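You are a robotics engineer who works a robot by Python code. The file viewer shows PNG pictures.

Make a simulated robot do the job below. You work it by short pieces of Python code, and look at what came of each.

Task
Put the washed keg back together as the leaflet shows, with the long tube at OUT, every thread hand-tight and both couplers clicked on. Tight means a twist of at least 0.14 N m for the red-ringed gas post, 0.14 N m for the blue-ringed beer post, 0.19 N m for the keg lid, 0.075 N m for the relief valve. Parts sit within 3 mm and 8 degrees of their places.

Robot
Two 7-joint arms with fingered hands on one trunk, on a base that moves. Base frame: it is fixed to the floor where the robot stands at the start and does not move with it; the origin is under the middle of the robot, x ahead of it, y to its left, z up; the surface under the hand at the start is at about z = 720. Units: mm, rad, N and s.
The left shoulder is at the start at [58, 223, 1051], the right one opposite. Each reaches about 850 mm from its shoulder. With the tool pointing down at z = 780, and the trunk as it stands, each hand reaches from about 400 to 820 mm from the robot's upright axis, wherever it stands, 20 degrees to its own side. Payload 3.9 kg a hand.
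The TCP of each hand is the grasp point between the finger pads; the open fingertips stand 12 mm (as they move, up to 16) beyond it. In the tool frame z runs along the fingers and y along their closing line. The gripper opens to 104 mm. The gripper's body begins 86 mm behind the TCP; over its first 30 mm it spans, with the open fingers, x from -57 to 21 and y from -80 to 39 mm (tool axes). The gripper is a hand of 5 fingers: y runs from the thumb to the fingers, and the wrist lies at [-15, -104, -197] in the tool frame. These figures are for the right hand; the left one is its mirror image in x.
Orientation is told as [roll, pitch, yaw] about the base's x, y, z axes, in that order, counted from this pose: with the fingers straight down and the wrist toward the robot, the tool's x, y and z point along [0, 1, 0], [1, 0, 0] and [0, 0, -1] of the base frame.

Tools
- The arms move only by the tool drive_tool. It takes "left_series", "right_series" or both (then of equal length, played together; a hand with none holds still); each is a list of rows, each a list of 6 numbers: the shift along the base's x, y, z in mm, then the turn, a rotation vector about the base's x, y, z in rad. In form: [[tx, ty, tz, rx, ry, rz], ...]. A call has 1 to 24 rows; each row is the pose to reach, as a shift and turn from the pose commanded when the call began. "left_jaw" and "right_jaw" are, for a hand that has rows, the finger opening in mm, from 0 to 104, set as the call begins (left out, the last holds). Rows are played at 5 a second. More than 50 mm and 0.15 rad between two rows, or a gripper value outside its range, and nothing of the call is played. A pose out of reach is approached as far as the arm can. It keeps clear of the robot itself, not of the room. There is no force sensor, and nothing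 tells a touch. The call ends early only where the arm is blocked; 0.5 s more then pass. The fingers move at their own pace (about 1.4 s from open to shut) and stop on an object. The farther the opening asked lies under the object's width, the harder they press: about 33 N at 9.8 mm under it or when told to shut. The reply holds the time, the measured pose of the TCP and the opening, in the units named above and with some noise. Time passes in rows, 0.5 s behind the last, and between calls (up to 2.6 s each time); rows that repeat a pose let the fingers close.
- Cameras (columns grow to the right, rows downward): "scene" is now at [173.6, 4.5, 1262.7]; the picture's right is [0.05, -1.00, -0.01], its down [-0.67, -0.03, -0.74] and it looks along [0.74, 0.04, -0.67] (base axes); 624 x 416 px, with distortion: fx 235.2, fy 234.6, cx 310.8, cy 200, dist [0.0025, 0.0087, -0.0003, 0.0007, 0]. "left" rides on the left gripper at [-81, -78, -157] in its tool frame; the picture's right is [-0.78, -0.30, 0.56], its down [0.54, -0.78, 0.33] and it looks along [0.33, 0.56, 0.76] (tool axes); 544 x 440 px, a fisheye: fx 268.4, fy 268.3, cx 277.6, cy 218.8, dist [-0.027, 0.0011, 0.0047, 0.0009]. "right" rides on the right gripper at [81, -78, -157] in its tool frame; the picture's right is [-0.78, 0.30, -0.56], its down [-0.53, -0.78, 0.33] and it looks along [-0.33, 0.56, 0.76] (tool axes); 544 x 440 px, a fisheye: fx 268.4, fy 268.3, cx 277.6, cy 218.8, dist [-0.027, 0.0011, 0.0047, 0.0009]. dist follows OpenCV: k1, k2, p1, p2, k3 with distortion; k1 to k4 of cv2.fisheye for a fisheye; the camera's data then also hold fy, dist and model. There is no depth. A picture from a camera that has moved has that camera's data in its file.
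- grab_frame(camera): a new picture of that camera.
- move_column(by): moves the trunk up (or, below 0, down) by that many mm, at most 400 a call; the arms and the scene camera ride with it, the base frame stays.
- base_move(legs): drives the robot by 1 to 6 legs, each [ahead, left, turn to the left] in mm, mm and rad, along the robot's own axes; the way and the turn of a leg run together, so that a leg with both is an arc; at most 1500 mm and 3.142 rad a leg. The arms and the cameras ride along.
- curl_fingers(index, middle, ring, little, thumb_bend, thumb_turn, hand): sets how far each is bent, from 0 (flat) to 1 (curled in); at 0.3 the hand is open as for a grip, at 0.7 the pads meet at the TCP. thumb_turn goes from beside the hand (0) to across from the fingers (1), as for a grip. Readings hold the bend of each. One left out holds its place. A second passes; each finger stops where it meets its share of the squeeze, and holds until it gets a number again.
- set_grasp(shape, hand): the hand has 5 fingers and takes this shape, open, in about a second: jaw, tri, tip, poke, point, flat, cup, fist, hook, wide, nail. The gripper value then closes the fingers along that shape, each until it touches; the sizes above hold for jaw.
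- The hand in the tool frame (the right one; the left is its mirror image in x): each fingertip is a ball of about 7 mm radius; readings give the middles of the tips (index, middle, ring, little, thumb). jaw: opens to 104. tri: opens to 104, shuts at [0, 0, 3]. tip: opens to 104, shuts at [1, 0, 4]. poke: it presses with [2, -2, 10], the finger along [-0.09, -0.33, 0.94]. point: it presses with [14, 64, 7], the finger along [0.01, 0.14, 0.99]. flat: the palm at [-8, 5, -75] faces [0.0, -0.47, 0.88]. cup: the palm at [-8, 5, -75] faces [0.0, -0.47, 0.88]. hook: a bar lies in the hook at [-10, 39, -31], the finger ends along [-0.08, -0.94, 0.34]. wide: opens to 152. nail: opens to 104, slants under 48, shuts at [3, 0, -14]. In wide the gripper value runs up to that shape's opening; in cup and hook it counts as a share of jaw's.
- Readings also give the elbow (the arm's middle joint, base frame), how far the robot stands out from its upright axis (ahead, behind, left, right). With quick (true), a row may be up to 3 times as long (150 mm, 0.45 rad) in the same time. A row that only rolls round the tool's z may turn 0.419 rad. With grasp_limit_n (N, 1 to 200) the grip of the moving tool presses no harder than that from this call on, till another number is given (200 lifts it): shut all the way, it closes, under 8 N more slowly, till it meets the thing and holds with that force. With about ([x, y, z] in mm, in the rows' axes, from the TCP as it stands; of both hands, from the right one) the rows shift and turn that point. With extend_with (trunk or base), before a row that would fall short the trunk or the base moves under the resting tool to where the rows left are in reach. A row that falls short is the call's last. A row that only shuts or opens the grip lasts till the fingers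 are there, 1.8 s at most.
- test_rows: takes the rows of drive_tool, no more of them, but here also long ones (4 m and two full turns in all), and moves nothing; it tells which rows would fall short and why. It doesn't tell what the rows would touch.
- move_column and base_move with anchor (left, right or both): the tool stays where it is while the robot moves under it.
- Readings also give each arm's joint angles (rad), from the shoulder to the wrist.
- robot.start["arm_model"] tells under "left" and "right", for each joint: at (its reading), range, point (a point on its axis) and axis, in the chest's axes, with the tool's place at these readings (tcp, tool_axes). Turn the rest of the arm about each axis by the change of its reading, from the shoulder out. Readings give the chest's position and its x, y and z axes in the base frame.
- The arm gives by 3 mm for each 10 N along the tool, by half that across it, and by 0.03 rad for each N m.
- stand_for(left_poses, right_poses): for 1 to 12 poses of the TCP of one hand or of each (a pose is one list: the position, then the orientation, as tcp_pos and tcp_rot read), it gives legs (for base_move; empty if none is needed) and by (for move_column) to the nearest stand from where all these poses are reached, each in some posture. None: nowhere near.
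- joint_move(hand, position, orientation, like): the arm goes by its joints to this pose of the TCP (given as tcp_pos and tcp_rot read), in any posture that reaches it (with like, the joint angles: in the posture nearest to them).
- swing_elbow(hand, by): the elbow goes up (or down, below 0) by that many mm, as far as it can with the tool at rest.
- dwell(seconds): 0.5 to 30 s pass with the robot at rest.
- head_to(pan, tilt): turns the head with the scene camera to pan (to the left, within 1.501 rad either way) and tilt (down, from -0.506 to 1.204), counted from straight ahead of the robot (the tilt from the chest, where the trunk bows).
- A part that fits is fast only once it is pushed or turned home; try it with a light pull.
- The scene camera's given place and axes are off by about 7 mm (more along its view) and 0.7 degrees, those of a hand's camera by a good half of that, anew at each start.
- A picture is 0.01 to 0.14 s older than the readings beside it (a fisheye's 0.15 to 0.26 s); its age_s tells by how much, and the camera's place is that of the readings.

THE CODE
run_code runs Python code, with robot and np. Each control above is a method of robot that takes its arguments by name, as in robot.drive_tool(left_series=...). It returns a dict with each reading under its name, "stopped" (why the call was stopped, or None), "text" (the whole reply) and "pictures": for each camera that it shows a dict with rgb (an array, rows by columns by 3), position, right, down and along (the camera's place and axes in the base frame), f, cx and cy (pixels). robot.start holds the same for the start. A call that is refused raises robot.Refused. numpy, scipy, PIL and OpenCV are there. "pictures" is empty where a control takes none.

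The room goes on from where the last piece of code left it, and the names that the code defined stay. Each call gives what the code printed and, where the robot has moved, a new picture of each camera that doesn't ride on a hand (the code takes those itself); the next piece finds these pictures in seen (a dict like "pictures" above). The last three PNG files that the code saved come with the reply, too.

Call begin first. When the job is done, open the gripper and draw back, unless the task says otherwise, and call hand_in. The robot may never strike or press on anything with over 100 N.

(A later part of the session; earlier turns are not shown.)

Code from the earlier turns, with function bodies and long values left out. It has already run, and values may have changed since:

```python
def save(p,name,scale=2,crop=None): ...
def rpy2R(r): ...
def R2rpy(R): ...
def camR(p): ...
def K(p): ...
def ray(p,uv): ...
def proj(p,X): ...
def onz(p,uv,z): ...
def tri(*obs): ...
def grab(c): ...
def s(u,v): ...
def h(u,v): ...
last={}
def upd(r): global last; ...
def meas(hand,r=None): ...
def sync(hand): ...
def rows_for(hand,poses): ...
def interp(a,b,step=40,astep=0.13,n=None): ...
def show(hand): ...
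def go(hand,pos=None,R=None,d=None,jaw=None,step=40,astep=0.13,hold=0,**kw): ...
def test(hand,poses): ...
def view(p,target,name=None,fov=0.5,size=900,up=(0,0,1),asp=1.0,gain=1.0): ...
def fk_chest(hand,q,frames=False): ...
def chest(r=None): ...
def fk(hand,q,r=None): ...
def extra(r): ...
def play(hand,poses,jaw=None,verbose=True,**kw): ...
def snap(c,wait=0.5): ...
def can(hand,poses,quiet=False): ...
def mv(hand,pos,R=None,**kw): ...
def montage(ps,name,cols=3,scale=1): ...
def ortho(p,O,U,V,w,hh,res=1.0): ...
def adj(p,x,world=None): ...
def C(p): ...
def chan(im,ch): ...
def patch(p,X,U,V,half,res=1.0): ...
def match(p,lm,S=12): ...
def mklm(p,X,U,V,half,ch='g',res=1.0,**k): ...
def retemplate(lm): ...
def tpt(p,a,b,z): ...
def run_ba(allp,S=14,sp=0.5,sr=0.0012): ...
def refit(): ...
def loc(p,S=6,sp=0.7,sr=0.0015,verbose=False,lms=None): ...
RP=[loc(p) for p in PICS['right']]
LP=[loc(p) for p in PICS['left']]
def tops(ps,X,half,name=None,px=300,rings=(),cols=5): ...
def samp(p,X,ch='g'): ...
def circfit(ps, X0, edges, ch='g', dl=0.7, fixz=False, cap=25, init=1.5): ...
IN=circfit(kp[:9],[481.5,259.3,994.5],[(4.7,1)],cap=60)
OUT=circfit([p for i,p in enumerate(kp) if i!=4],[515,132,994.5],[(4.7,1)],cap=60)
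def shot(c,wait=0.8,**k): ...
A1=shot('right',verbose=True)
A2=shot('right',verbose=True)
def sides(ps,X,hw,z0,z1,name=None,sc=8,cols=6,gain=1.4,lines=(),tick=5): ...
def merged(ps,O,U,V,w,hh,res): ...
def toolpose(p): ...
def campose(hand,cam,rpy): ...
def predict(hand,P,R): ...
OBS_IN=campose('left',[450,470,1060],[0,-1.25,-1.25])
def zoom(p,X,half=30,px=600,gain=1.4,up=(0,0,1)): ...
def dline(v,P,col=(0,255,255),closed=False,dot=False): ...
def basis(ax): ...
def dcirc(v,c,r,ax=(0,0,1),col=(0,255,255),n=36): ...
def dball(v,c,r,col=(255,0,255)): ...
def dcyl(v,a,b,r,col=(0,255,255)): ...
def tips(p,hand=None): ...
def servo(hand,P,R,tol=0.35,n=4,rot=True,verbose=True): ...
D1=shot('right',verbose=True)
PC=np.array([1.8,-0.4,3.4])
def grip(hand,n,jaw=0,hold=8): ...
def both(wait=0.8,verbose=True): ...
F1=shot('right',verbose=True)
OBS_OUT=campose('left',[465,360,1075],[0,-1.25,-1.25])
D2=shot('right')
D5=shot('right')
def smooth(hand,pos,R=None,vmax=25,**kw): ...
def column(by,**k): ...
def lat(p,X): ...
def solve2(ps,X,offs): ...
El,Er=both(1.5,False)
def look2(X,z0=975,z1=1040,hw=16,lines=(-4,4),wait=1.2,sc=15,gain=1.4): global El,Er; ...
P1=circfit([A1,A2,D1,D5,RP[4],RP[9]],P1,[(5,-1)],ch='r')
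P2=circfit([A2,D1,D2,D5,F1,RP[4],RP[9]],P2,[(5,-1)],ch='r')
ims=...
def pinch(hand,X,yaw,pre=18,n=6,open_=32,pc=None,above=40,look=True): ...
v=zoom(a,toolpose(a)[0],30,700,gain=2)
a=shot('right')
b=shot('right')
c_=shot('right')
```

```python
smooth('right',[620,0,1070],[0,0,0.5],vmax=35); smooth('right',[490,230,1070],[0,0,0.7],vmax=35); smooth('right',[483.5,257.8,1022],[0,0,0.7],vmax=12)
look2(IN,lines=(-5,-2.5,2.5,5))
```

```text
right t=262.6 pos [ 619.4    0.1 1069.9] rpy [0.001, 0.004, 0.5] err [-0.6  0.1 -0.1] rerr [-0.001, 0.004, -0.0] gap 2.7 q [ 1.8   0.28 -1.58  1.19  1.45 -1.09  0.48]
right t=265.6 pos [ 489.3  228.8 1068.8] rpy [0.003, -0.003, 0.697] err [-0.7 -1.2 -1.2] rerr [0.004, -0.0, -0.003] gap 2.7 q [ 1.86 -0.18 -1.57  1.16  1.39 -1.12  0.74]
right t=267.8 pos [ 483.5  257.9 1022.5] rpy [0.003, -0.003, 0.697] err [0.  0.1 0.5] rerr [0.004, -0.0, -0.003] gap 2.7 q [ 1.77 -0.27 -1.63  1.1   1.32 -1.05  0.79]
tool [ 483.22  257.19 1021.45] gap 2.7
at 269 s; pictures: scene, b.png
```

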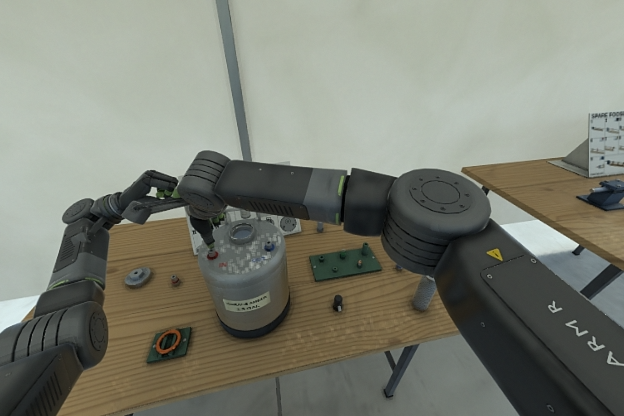

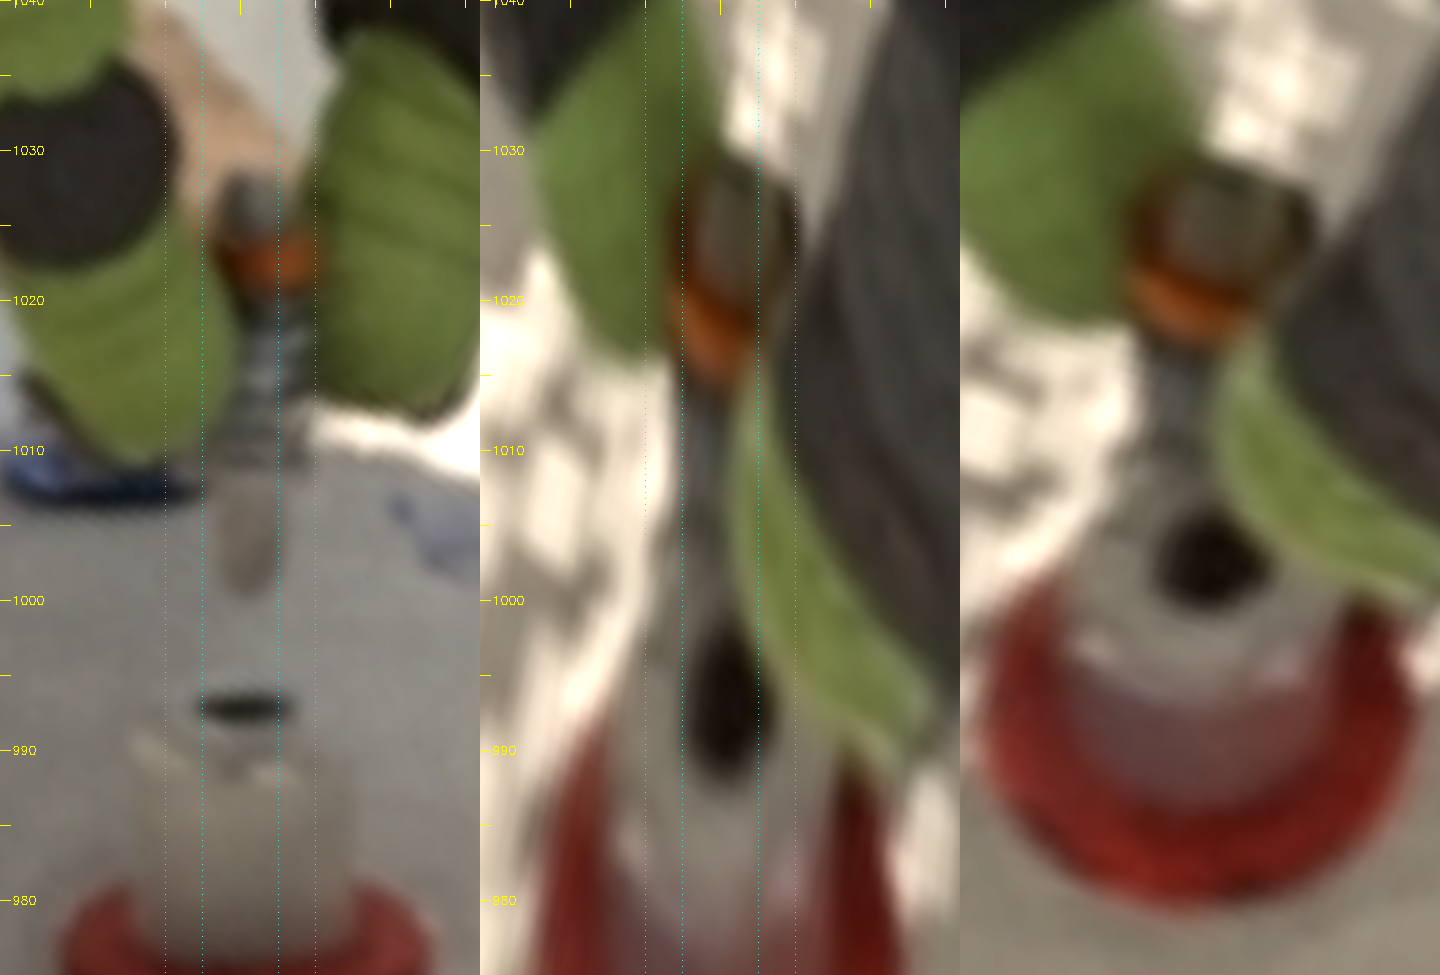

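```python
e=solve2([El,Er],IN,[0.5,0.2]); print(e)
go('right',d=np.r_[-e,-5],step=1.5,verbose=False)
look2(IN,975,1030,lines=(-5,-2.5,2.5,5))
```

```text
[-0.48 -0.17]
tool [ 483.09  257.71 1016.9 ] gap 2.7
at 272 s; pictures: scene, b.png
```

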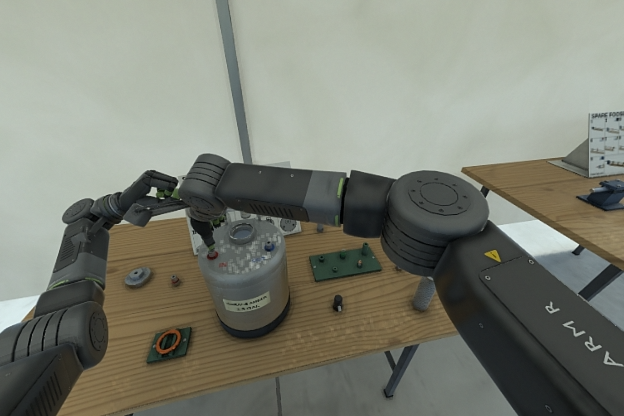

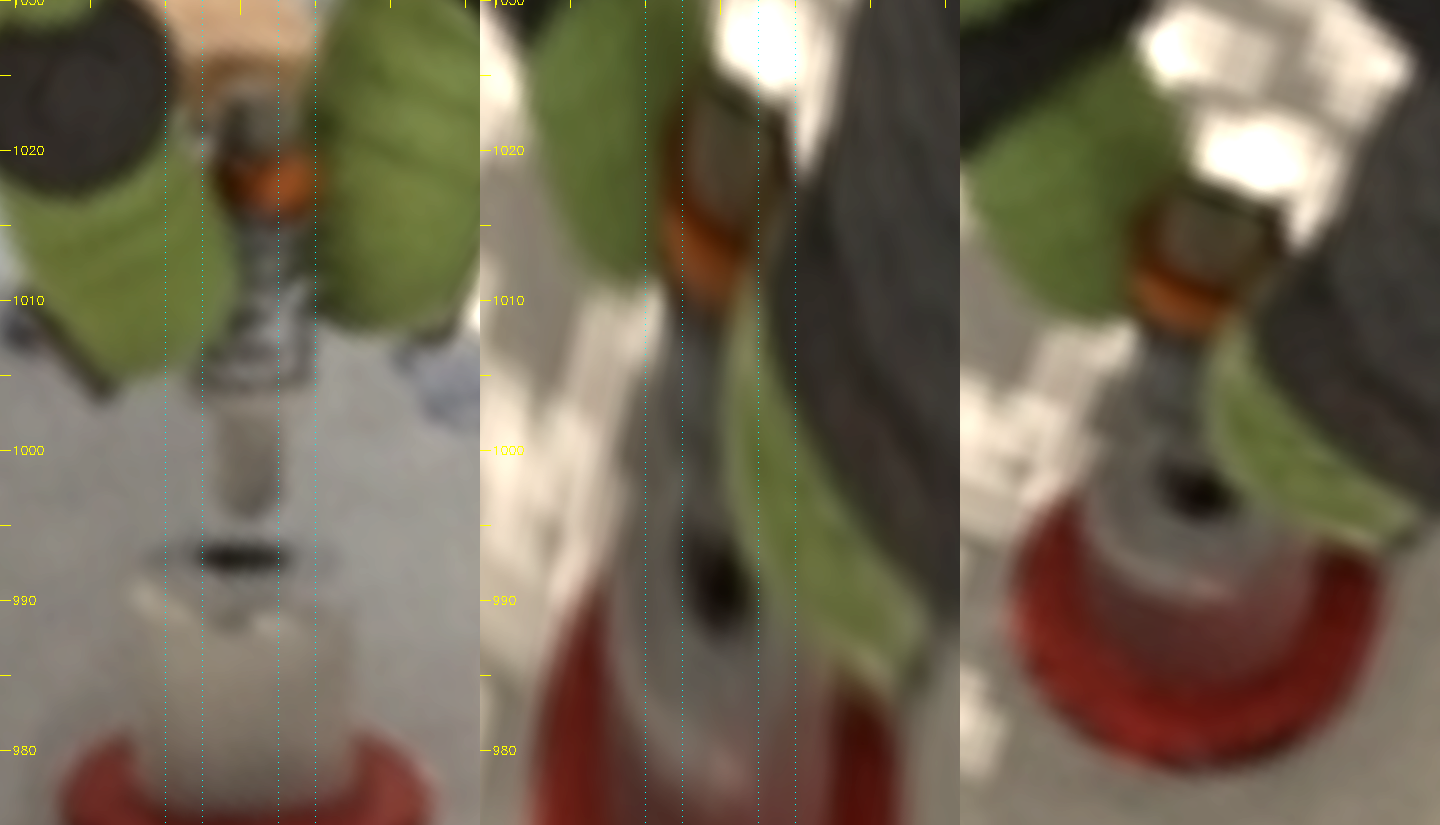

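```python
go('right',d=[0.6,0,-1],verbose=False); go('right',d=[0,0,-9.3],step=1.2)
look2(IN,975,1030,lines=(-5,-2.5,2.5,5))
```

```text
right t=274.1 pos [ 483.3  257.5 1006. ] rpy [0.004, -0.005, 0.696] err [-1.28 -0.47 -0.7 ] rerr [0.006, -0.001, -0.004] gap 2.7 q [ 1.73 -0.27 -1.62  1.1   1.26 -1.06  0.79]
tool [ 483.99  257.33 1006.13] gap 2.7
at 275 s; pictures: scene, b.png
```

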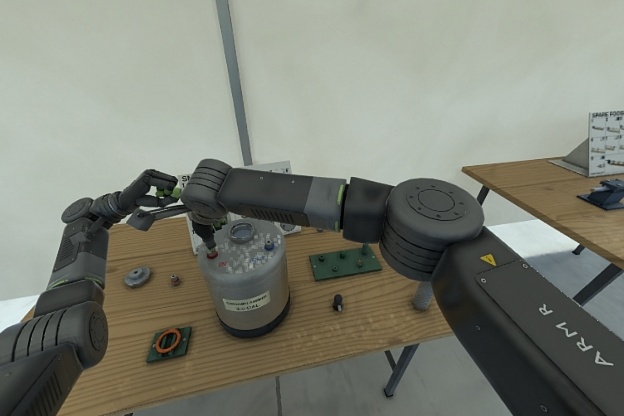

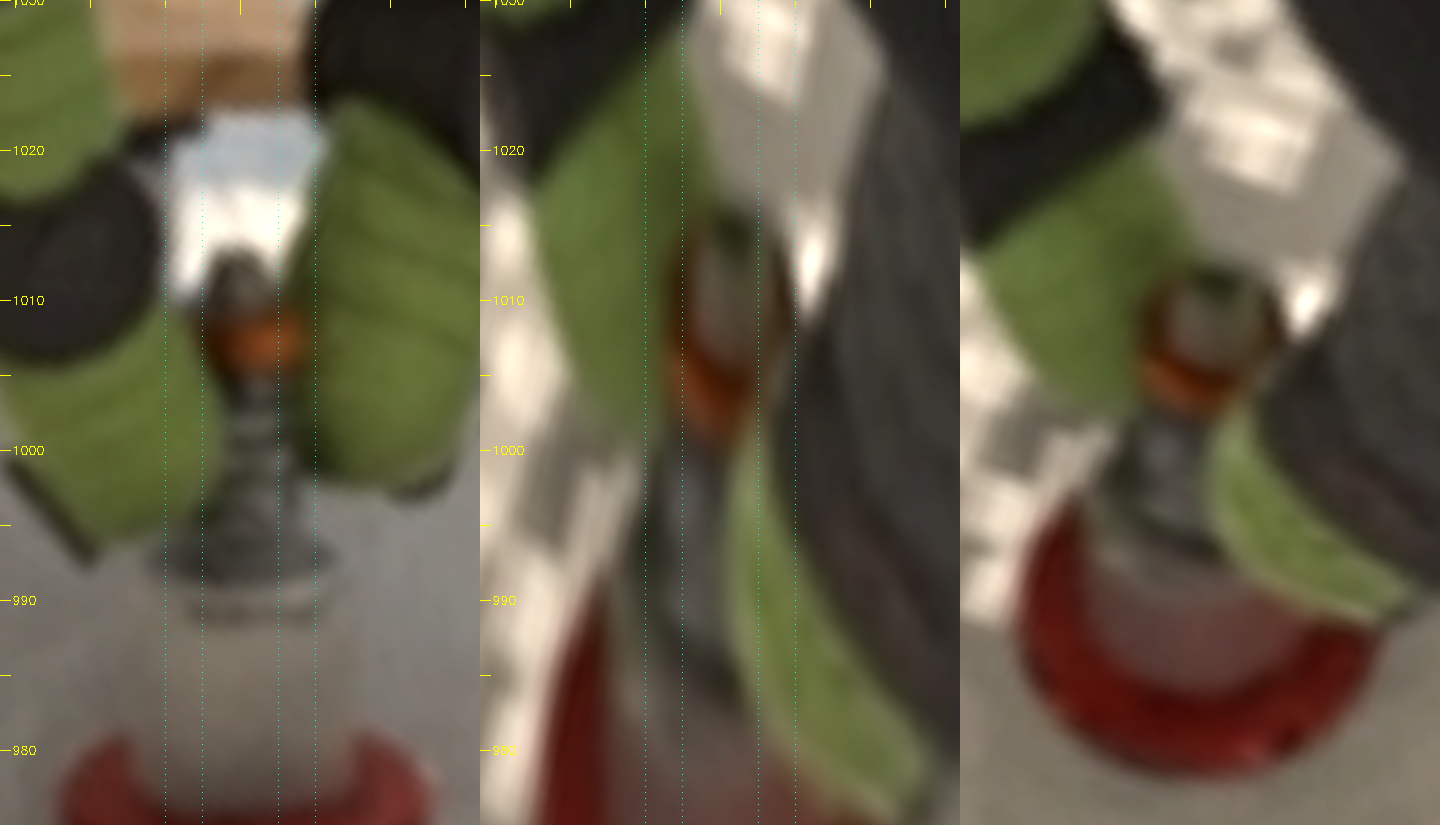

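```python
go('right',d=[0,0,-0.6],verbose=False); go('right',jaw=12,hold=3,verbose=False); go('right',jaw=30,hold=3,verbose=False); go('right',d=[0,0,45],step=8)
look2(IN,975,1030,lines=(-5,-2.5,2.5,5))
```

```text
right t=280.9 pos [ 483.9  258.2 1051.1] rpy [0.004, -0.006, 0.697] err [-0.68  0.23  0.  ] rerr [0.007, -0.002, -0.003] gap 30.8 q [ 1.79 -0.27 -1.54  1.07  1.31 -1.12  0.74]
tool [ 483.83  257.17 1050.47] gap 30.8
at 282 s; pictures: scene, b.png
```

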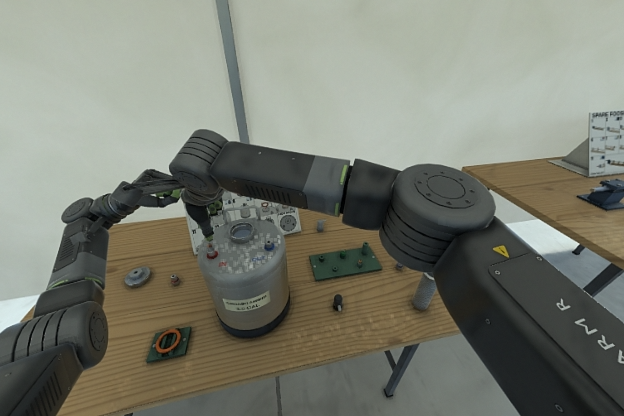

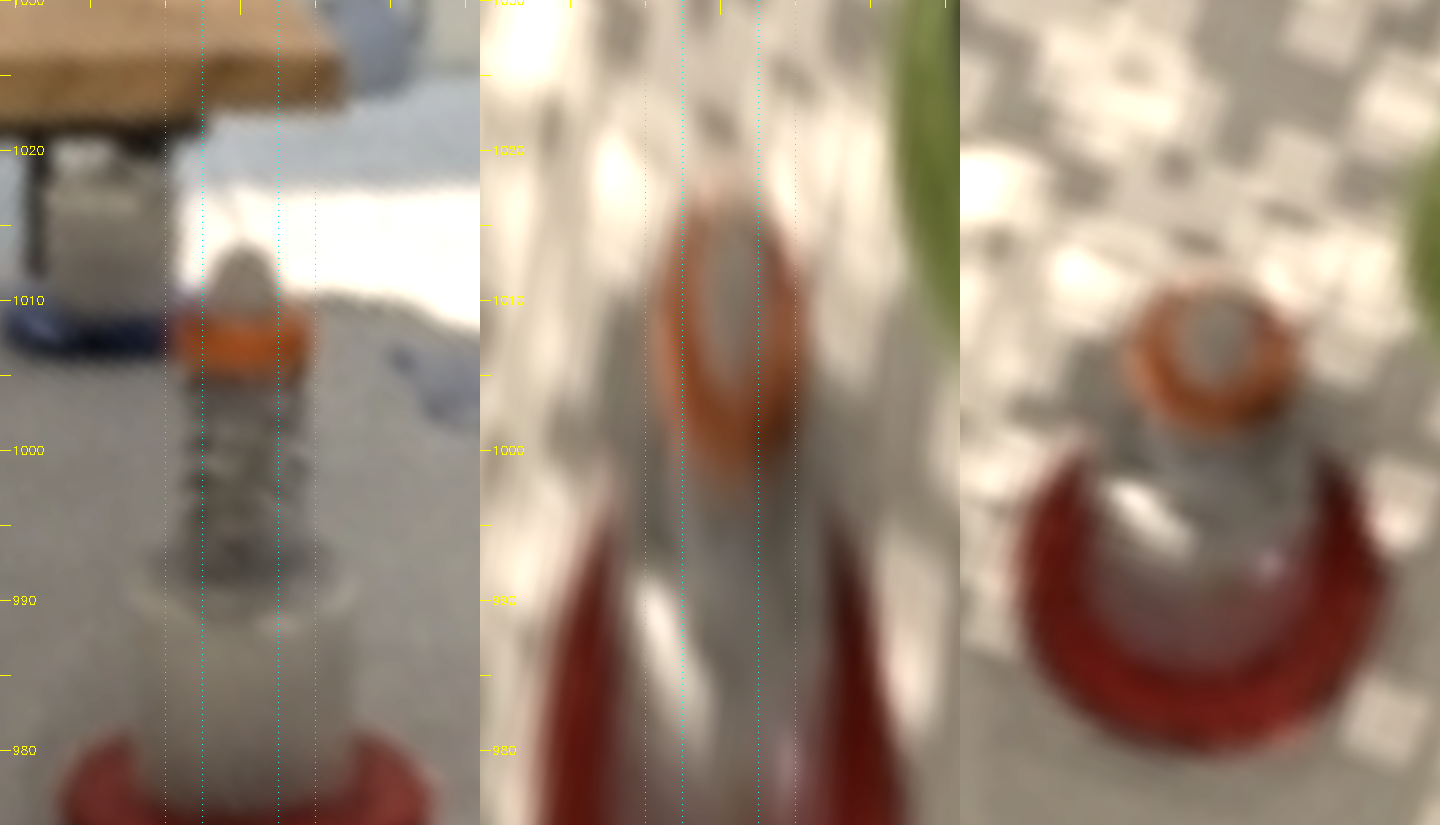

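```python
mv('right',[490,200,1085],[0,0,0.7]); mv('right',[600,-60,1060],[0,0,0.2]); mv('left',*OBS_OUT,step=25)
mv('right',[670,-130,880],[0,0,0.0])
a=pinch('right',np.r_[P2[:2],749.5],0.0,open_=26,above=50)
v=zoom(a,toolpose(a)[0],30,700,gain=2)
for t in tips(a)[[0,4]]: dball(v,t,7)
dcyl(v,np.r_[P2[:2],756],np.r_[P2[:2],740],5); montage([v],'a.png',1); print(last['right_elbow'],last['right_fingertips'])
```

```text
right t=283.0 pos [ 490.1  199.9 1084.6] rpy [0.001, -0.002, 0.701] err [ 0.1 -0.1 -0.4] rerr [0.002, -0.001, 0.001] gap 30.7 q [ 1.83 -0.1  -1.49  1.26  1.34 -1.18  0.73]
right t=285.1 pos [ 599.1  -60.7 1059.7] rpy [0.003, 0.001, 0.202] err [-0.9 -0.7 -0.3] rerr [0.003, 0.002, 0.002] gap 30.7 q [ 1.8   0.44 -1.57  1.44  1.25 -1.23  0.88]
left t=286.6 pos [ 589.2  223.2 1099.2] rpy [0.011, -1.251, -1.262] err [-0.8  -1.22  0.85] rerr [0.0, -0.004, -0.002] gap 0.0 q [ 0.87  0.32  0.22  1.06  1.95 -1.5  -1.22]
right t=288.3 pos [ 669.6 -129.2  879. ] rpy [0.001, -0.004, 0.002] err [-0.4  0.8 -1. ] rerr [0.001, -0.004, 0.002] gap 30.7 q [ 1.52  0.4  -1.72  1.13  1.03 -0.93  0.97]
servo 0 nlm 3 e [-0.3  -1.15  0.38] er [-0.45  2.92 -2.87]
servo 1 nlm 3 e [-0.38 -0.51  0.13] er [-0.74  1.87 -2.69]
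servo 2 nlm 3 e [-0.31  0.54 -0.06] er [ 1.06  4.65 -4.08]
servo 3 nlm 3 e [-0.38  0.44 -0.06] er [ 0.95  4.74 -4.01]
[327.1, -288.8, 1066.8] [[0.4, 15.5, 4.2], [-9.0, -2.7, -47.5], [-24.5, -7.3, -54.5], [-36.2, -8.3, -62.0], [0.4, -17.3, 3.0]]
at 299 s; pictures: scene, a.png
```

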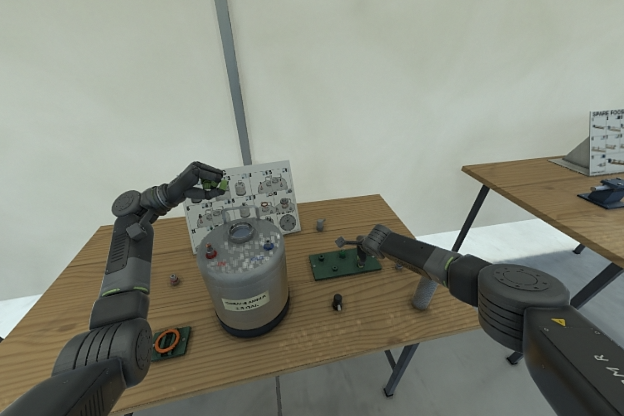

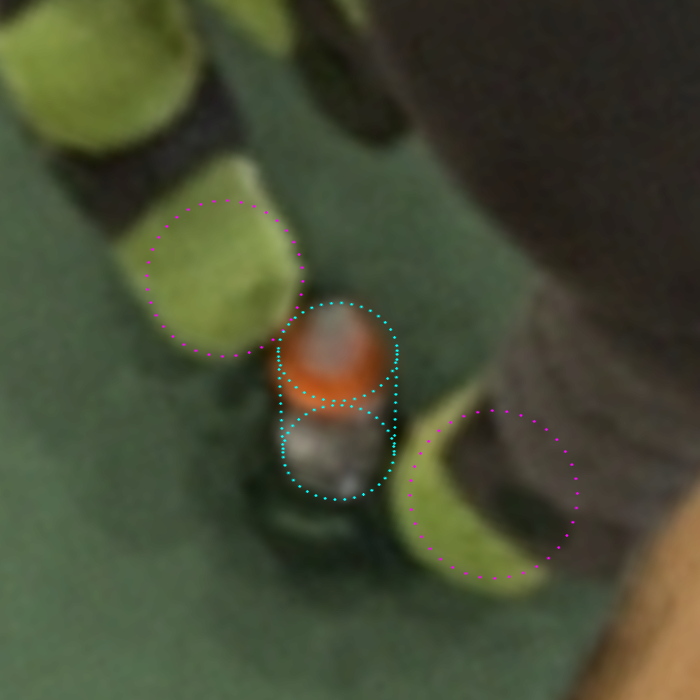

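```python
go('right',d=[-0.6,0.9,0.2],verbose=False); a0=shot('right')
grip('right',5); a=shot('right'); go('right',d=[0,0,6],step=2,verbose=False); go('right',d=[0,0,50],step=6); c_=shot('right')
print(last['right_finger_gap'],last['right_fingertips'])
montage([zoom(p,toolpose(p)[0],30,560,gain=1.8) for p in (a0,a,c_)],'a.png',3)
```

```text
gap 6.6 [[0.7, 9.1, 4.6], [-8.8, -2.9, -56.6], [-25.3, -6.1, -64.5], [-36.7, -6.3, -68.9], [-0.5, -9.9, 2.7]] [0.68, 1.0, 1.0, 1.0, 0.67, 1.0]
right t=306.9 pos [ 678.9 -133.6  808.4] rpy [-0.001, -0.004, 0.002] err [-1.02  0.11 -1.56] rerr [-0.001, -0.004, 0.002] gap 6.6 q [ 1.4   0.32 -1.74  0.96  1.   -0.79  0.95]
6.6 [[0.7, 9.1, 4.6], [-8.8, -2.9, -56.6], [-25.3, -6.1, -64.5], [-36.7, -6.3, -68.9], [-0.5, -9.9, 2.7]]
at 308 s; pictures: scene, a.png
```

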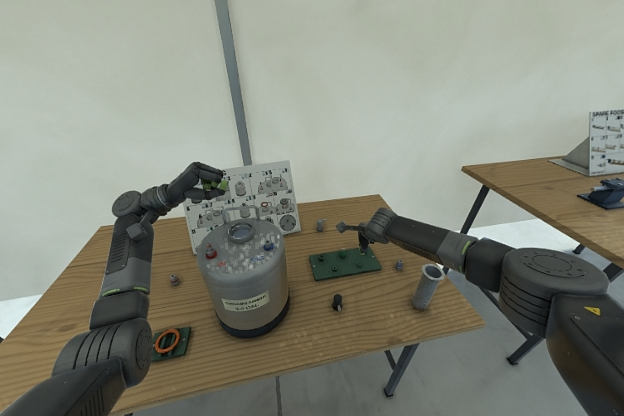

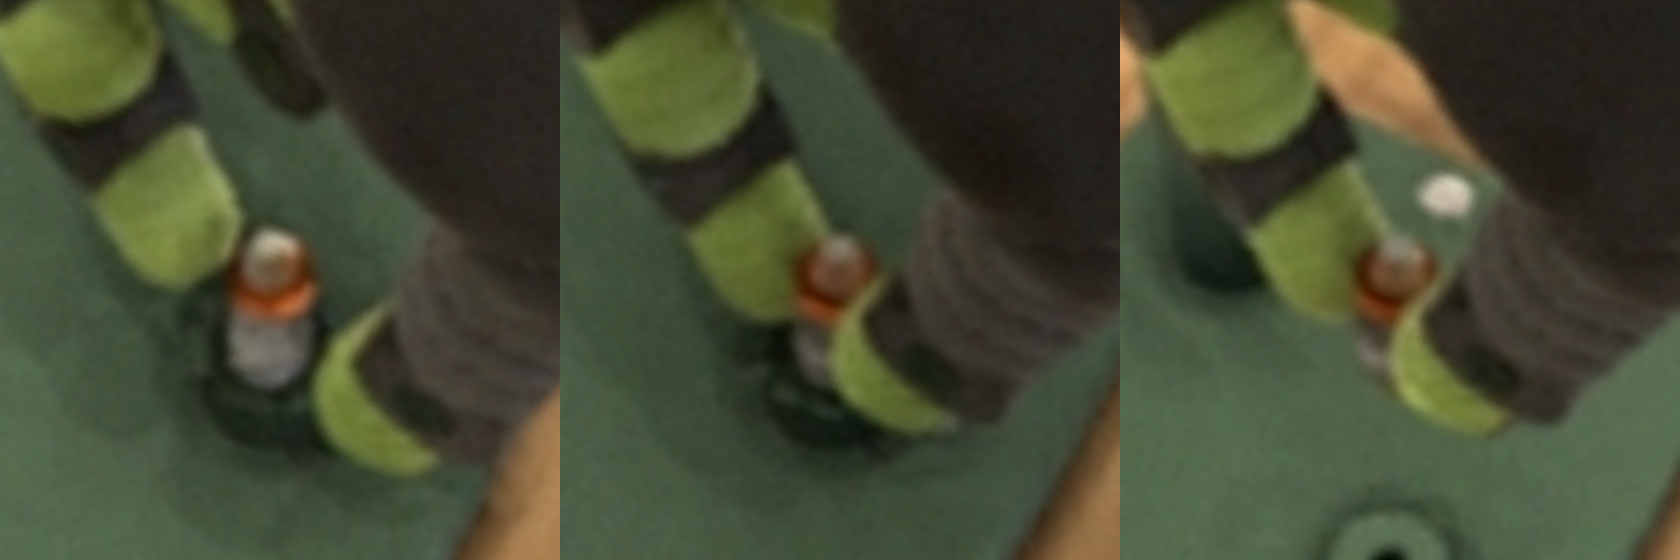

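```python
smooth('right',[600,-40,1060],[0,0,0.4],vmax=35); smooth('right',[517,130,1050],[0,0,0.6],vmax=35); smooth('right',[517,130,1019],[0,0,0.6],vmax=10)
look2(OUT,975,1035,lines=(-5,-2.5,2.5,5))
```

```text
right t=311.0 pos [ 598.7  -40.4 1059.4] rpy [0.001, 0.0, 0.4] err [-1.3 -0.4 -0.6] rerr [0.001, 0.0, 0.0] gap 6.6 q [ 1.8   0.41 -1.57  1.4   1.35 -1.14  0.65]
right t=313.3 pos [ 515.9  129.7 1048.6] rpy [0.0, 0.002, 0.6] err [-1.1 -0.3 -1.4] rerr [-0.001, 0.002, -0.0] gap 6.6 q [ 1.81  0.09 -1.58  1.41  1.3  -1.14  0.82]
right t=315.0 pos [ 515.9  129.3 1019.4] rpy [0.0, 0.002, 0.6] err [-1.1 -0.7  0.4] rerr [-0.001, 0.002, -0.0] gap 4.3 q [ 1.76  0.09 -1.61  1.43  1.25 -1.1   0.86]
tool [ 516.02  128.99 1018.6 ] gap 4.3
at 316 s; pictures: scene, b.png
```

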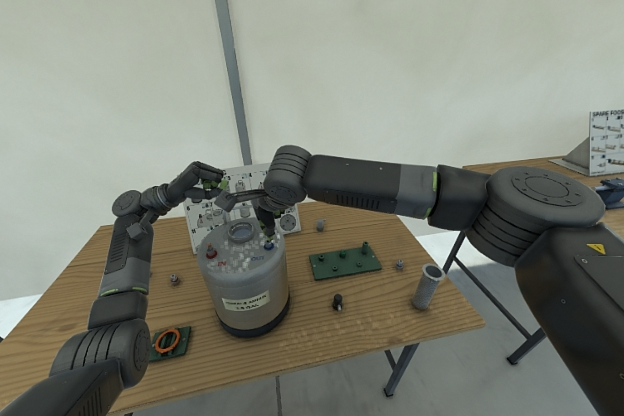

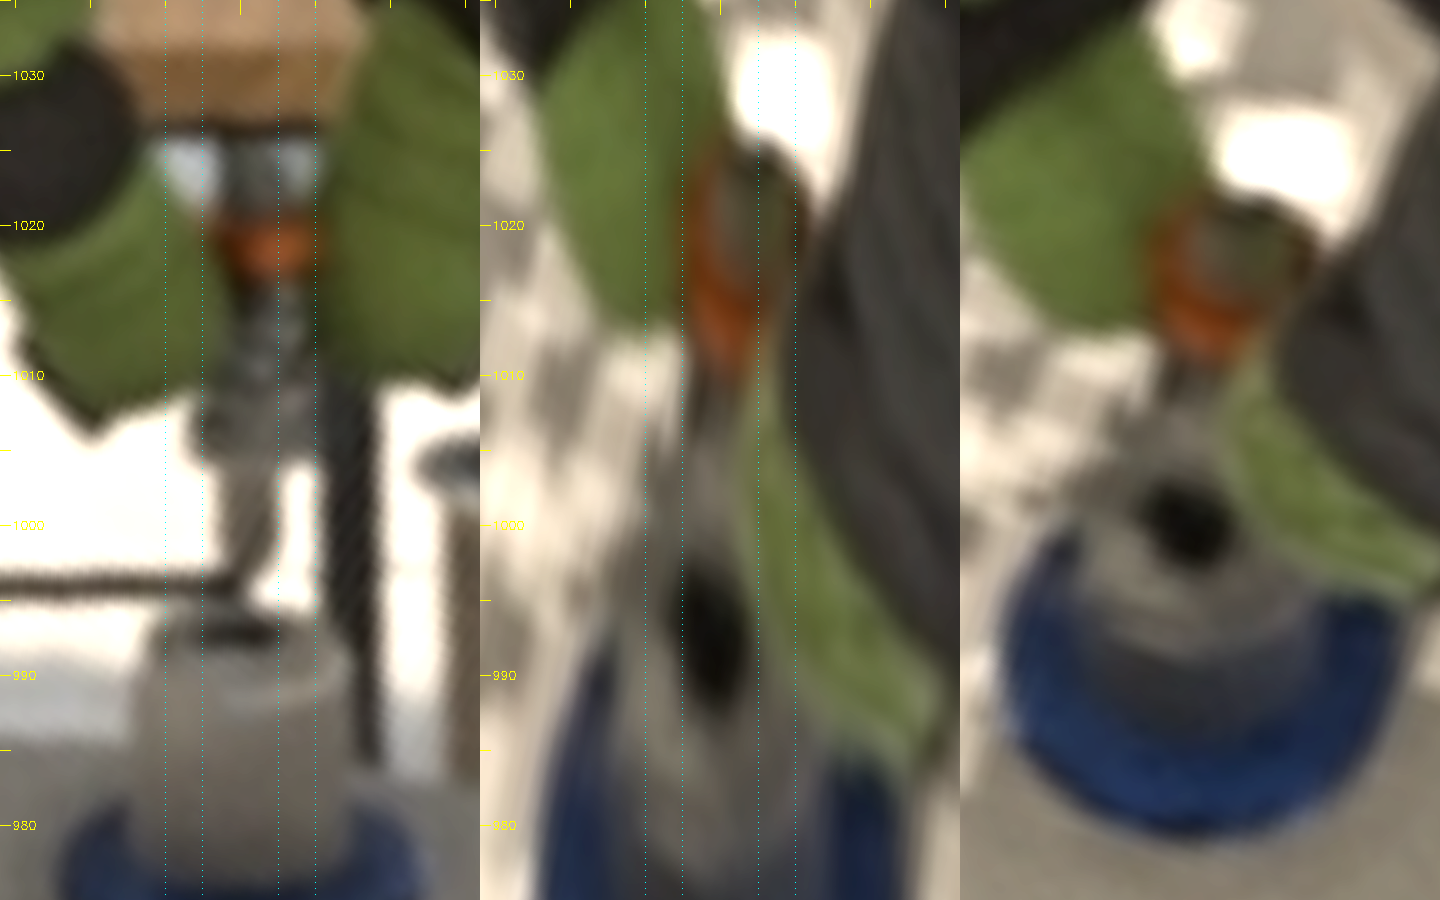

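```python
e=solve2([El,Er],OUT,[0.7,1.9]); print(e)
go('right',d=np.r_[-e,-1],step=1.5,verbose=False)
look2(OUT,975,1035,lines=(-5,-2.5,2.5,5))
```

```text
[-0.31 -1.87]
tool [ 516.22  131.31 1017.34] gap 4.3
at 318 s; pictures: scene, b.png
```

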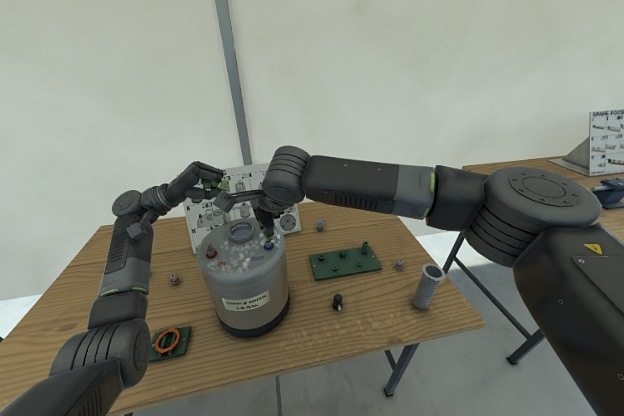

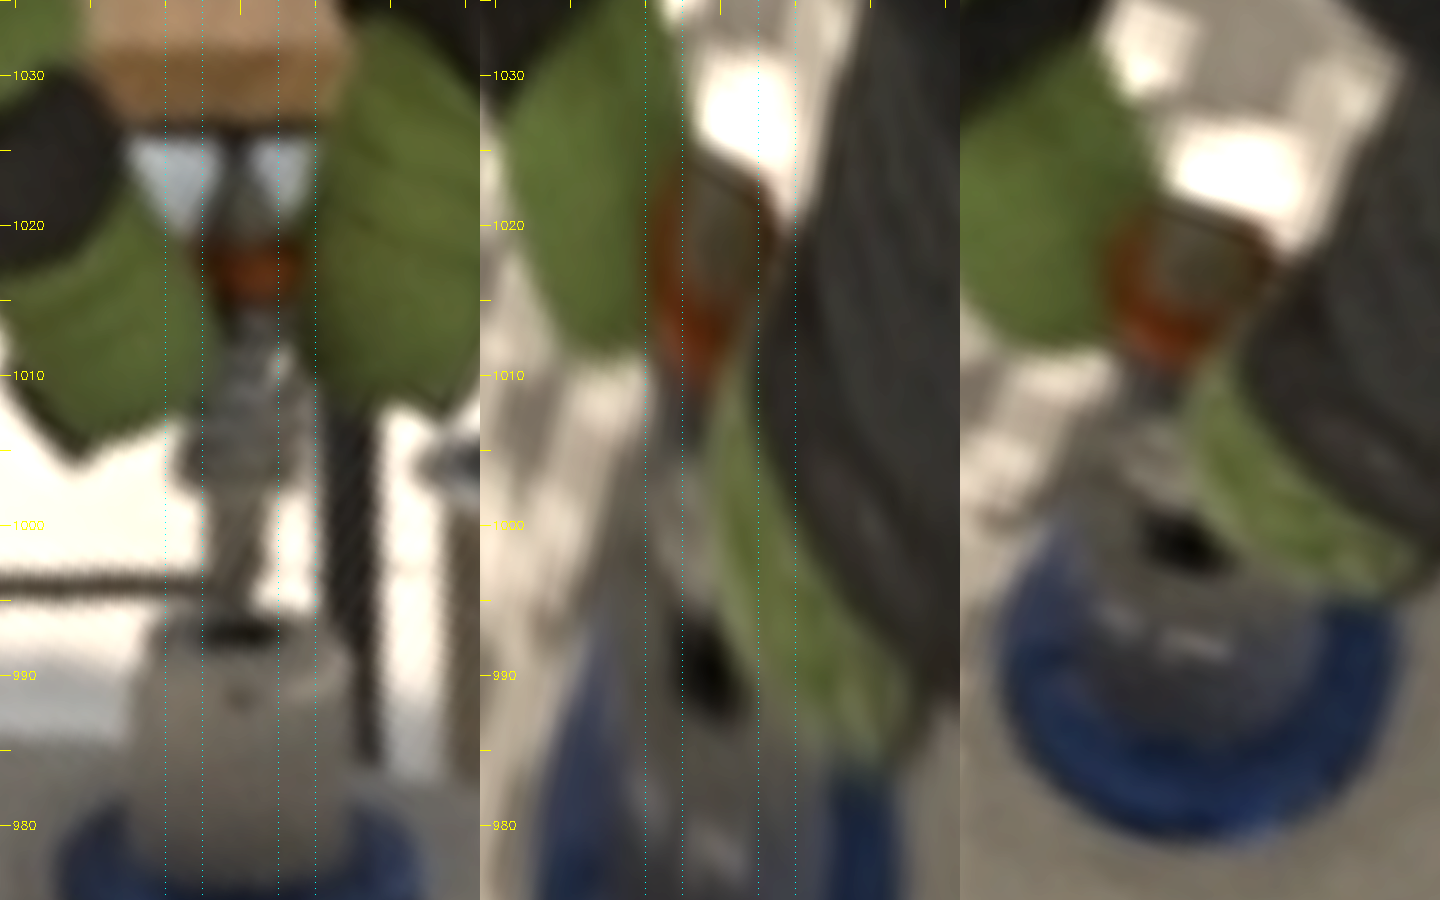

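```python
go('right',d=[0,0,-9.3],step=1.2)
look2(OUT,975,1035,lines=(-5,-2.5,2.5,5))
```

```text
right t=320.0 pos [ 515.6  132.  1007.4] rpy [0.0, 0.0, 0.6] err [-1.71  0.13 -1.3 ] rerr [0.0, 0.0, -0.0] gap 4.3 q [ 1.74  0.09 -1.62  1.43  1.23 -1.09  0.86]
tool [ 516.15  131.14 1008.39] gap 4.3
at 321 s; pictures: scene, b.png
```

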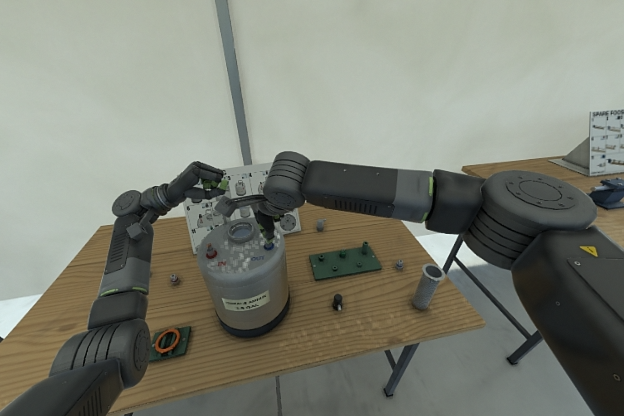

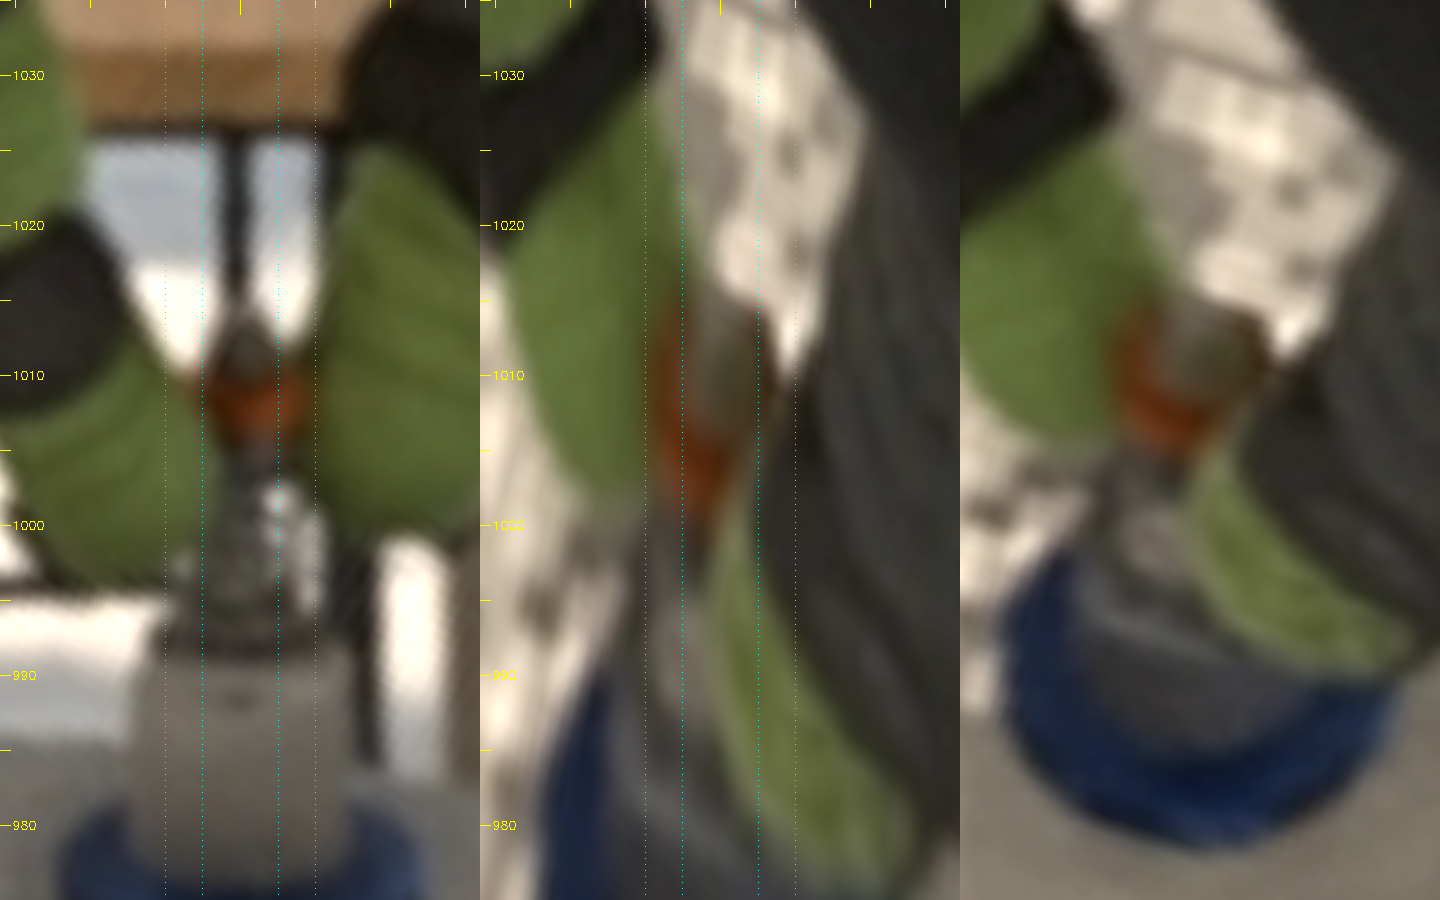

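```python
go('right',d=[0,0,-0.7],verbose=False); go('right',jaw=12,hold=3,verbose=False); go('right',jaw=30,hold=3,verbose=False); go('right',d=[0,0,45],step=8)
look2(OUT,975,1030,lines=(-5,-2.5,2.5,5))
RPOST,e=tri((LP[3],((954-544),254)),(LP[4],((1550-1088),216)),(LP[2],(416,366)),(LP[5],(339,683-440)));print(RPOST,e)
BPOST,e=tri((RP[0],h(513,419)),(RP[9],(790-544,420)),(RP[8],(263,308)));print(BPOST,e)
ims=tops([LP[2],LP[3],LP[4],LP[5],LP[9]],RPOST,25)+tops([RP[0],RP[9],RP[8],D5,F1],BPOST,25); montage(ims,'a.png',5)
```

```text
right t=331.0 pos [ 517.4  132.8 1052.4] rpy [0.0, 0.0, 0.6] err [ 0.09  0.93 -0.6 ] rerr [0.0, 0.0, -0.0] gap 25.7 q [ 1.8   0.08 -1.56  1.4   1.29 -1.16  0.81]
tool [ 516.57  131.75 1052.76] gap 25.7
[580.3  480.01 751.96] [1.86, 3.17, 1.62, 2.43]
[ 680.05 -272.36  764.27] [0.62, 0.2, 0.82]
at 332 s; pictures: scene, b.png, a.png
```

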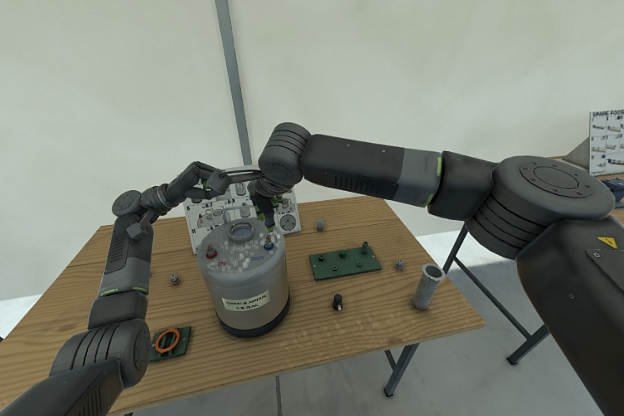

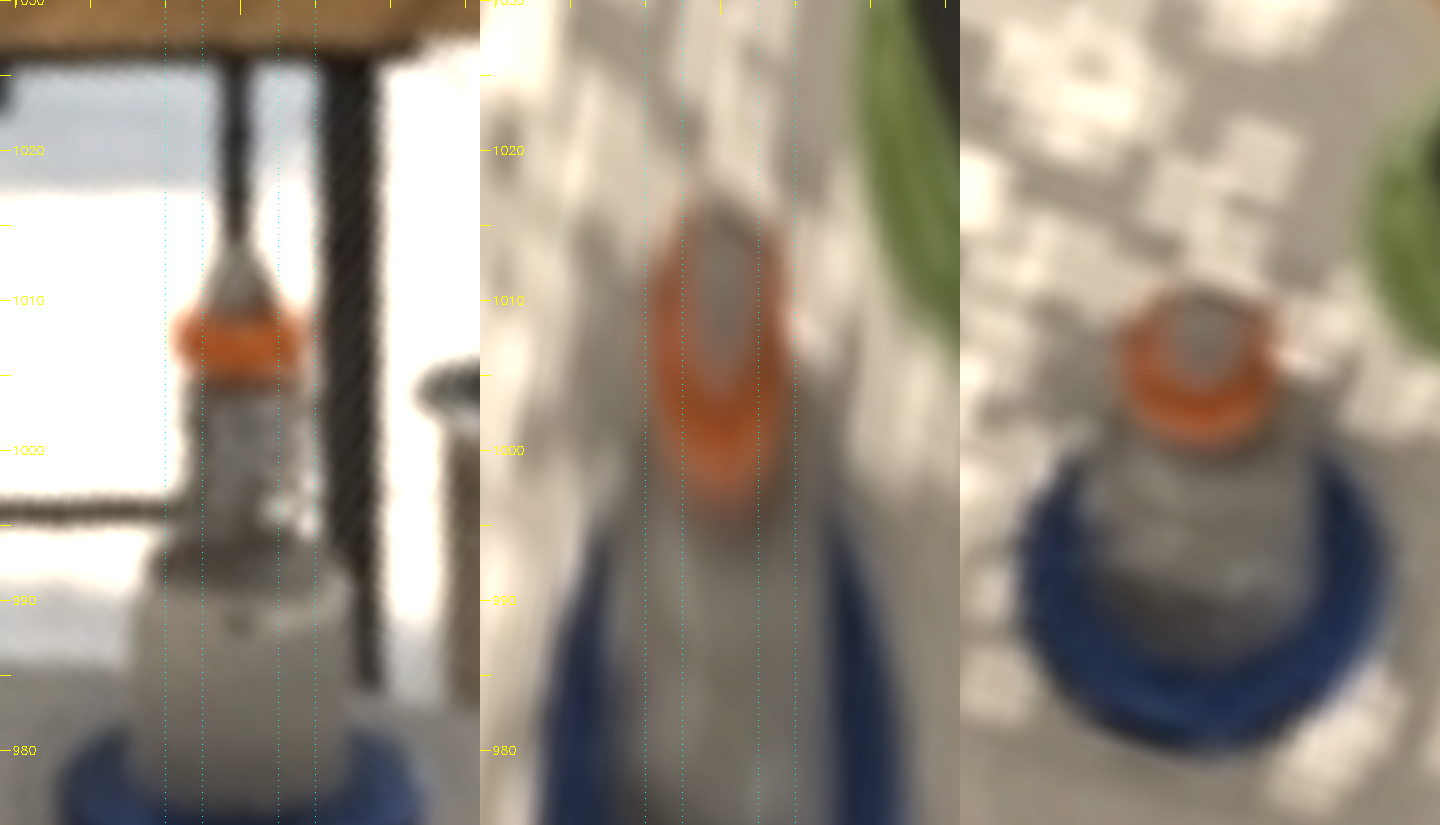

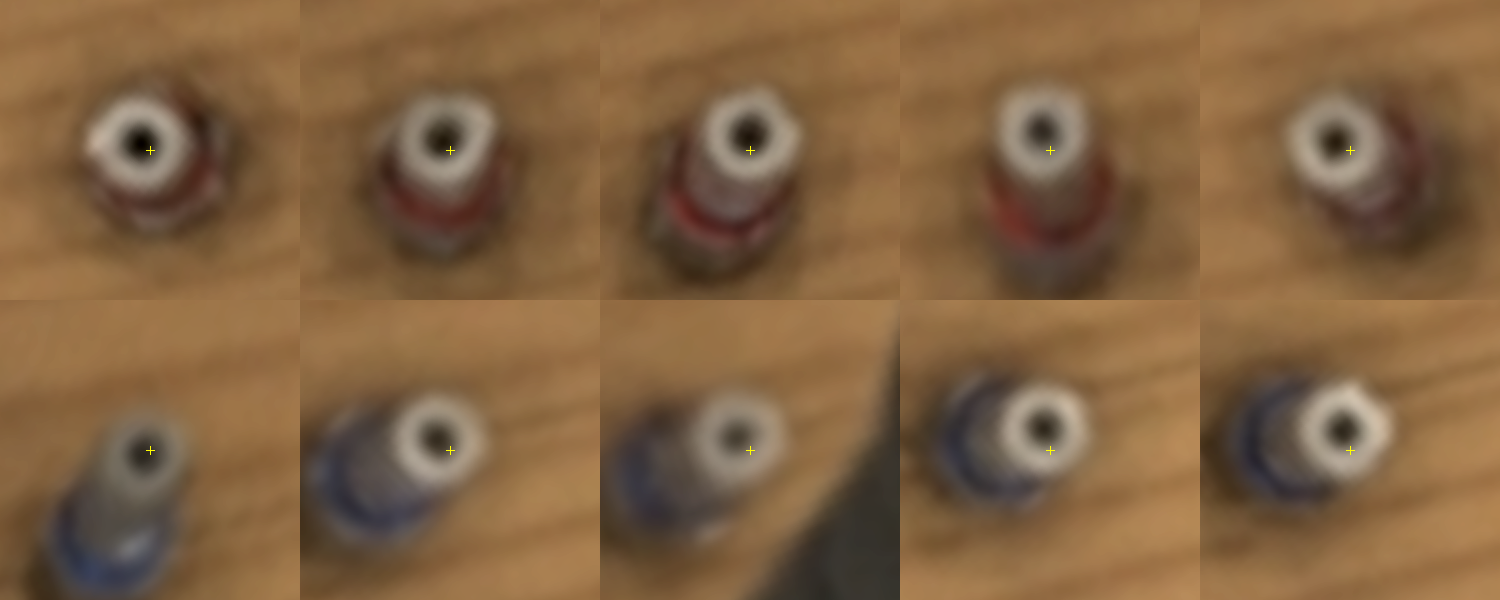

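```python
RPOST=circfit([LP[2],LP[3],LP[4],LP[5],LP[9]],RPOST+[1,1,4],[(2.6,1),(7.5,-1)],cap=60); BPOST=circfit([RP[0],RP[9],RP[8],D5,F1],BPOST+[3,1,-4],[(2.6,1),(7.5,-1)],cap=60)
mv('right',[520,-100,1100],[0,0,0.3])
mv('left',[560,400,1130],[0,-0.8,-0.9]); mv('left',[540,500,1080],[0,0,-0.2])
upd(robot.set_grasp(shape='tri',hand='left')); go('left',jaw=50,hold=3)
mv('left',[580,540,820],[0,0,0]); G1=shot('left',verbose=True)
print(can('left',[([590,600,810],[0,-0.6,0.0])]))
save(G1,'a.png',2)
```

```text
circ [580.72 481.08 757.31   2.74   7.37] score 0.402
circ [ 684.09 -273.75  757.64    2.74    7.37] score 0.322
right t=334.1 pos [ 519.2 -100.1 1100.5] rpy [0.004, -0.004, 0.299] err [-0.8 -0.1  0.5] rerr [0.005, -0.003, -0.001] gap 25.7 q [ 1.89  0.67 -1.53  1.79  1.34 -1.29  0.88]
left t=335.5 pos [ 560.5  396.9 1128.9] rpy [-0.004, -0.798, -0.898] err [ 0.5 -3.1 -1.1] rerr [-0.0, 0.003, -0.001] gap 0.0 q [ 0.9   0.75  0.18  1.18  1.74 -1.5  -0.92]
left t=338.2 pos [ 539.5  499.9 1080.8] rpy [-0.003, 0.001, -0.204] err [-0.5 -0.1  0.8] rerr [-0.003, 0.002, -0.004] gap 0.0 q [ 1.12  0.96 -0.27  1.27  1.1  -1.64 -0.25]
left t=341.2 pos [ 539.6  499.8 1081. ] rpy [-0.003, 0.001, -0.204] err [-0.4 -0.2  1. ] rerr [-0.003, 0.002, -0.004] gap 49.4 q [ 1.12  0.96 -0.27  1.27  1.1  -1.63 -0.25]
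left t=343.7 pos [581.7 539.1 819.7] rpy [-0.004, 0.004, -0.003] err [ 1.7 -0.9 -0.3] rerr [-0.004, 0.004, -0.003] gap 49.7 q [ 0.76  0.79 -0.25  0.92  0.97 -1.04 -0.35]
loc left 11 [-0.45 -0.53  0.73] [-0.43 -0.7  -0.84] med px 0.06
True
at 345 s; pictures: scene, a.png
```

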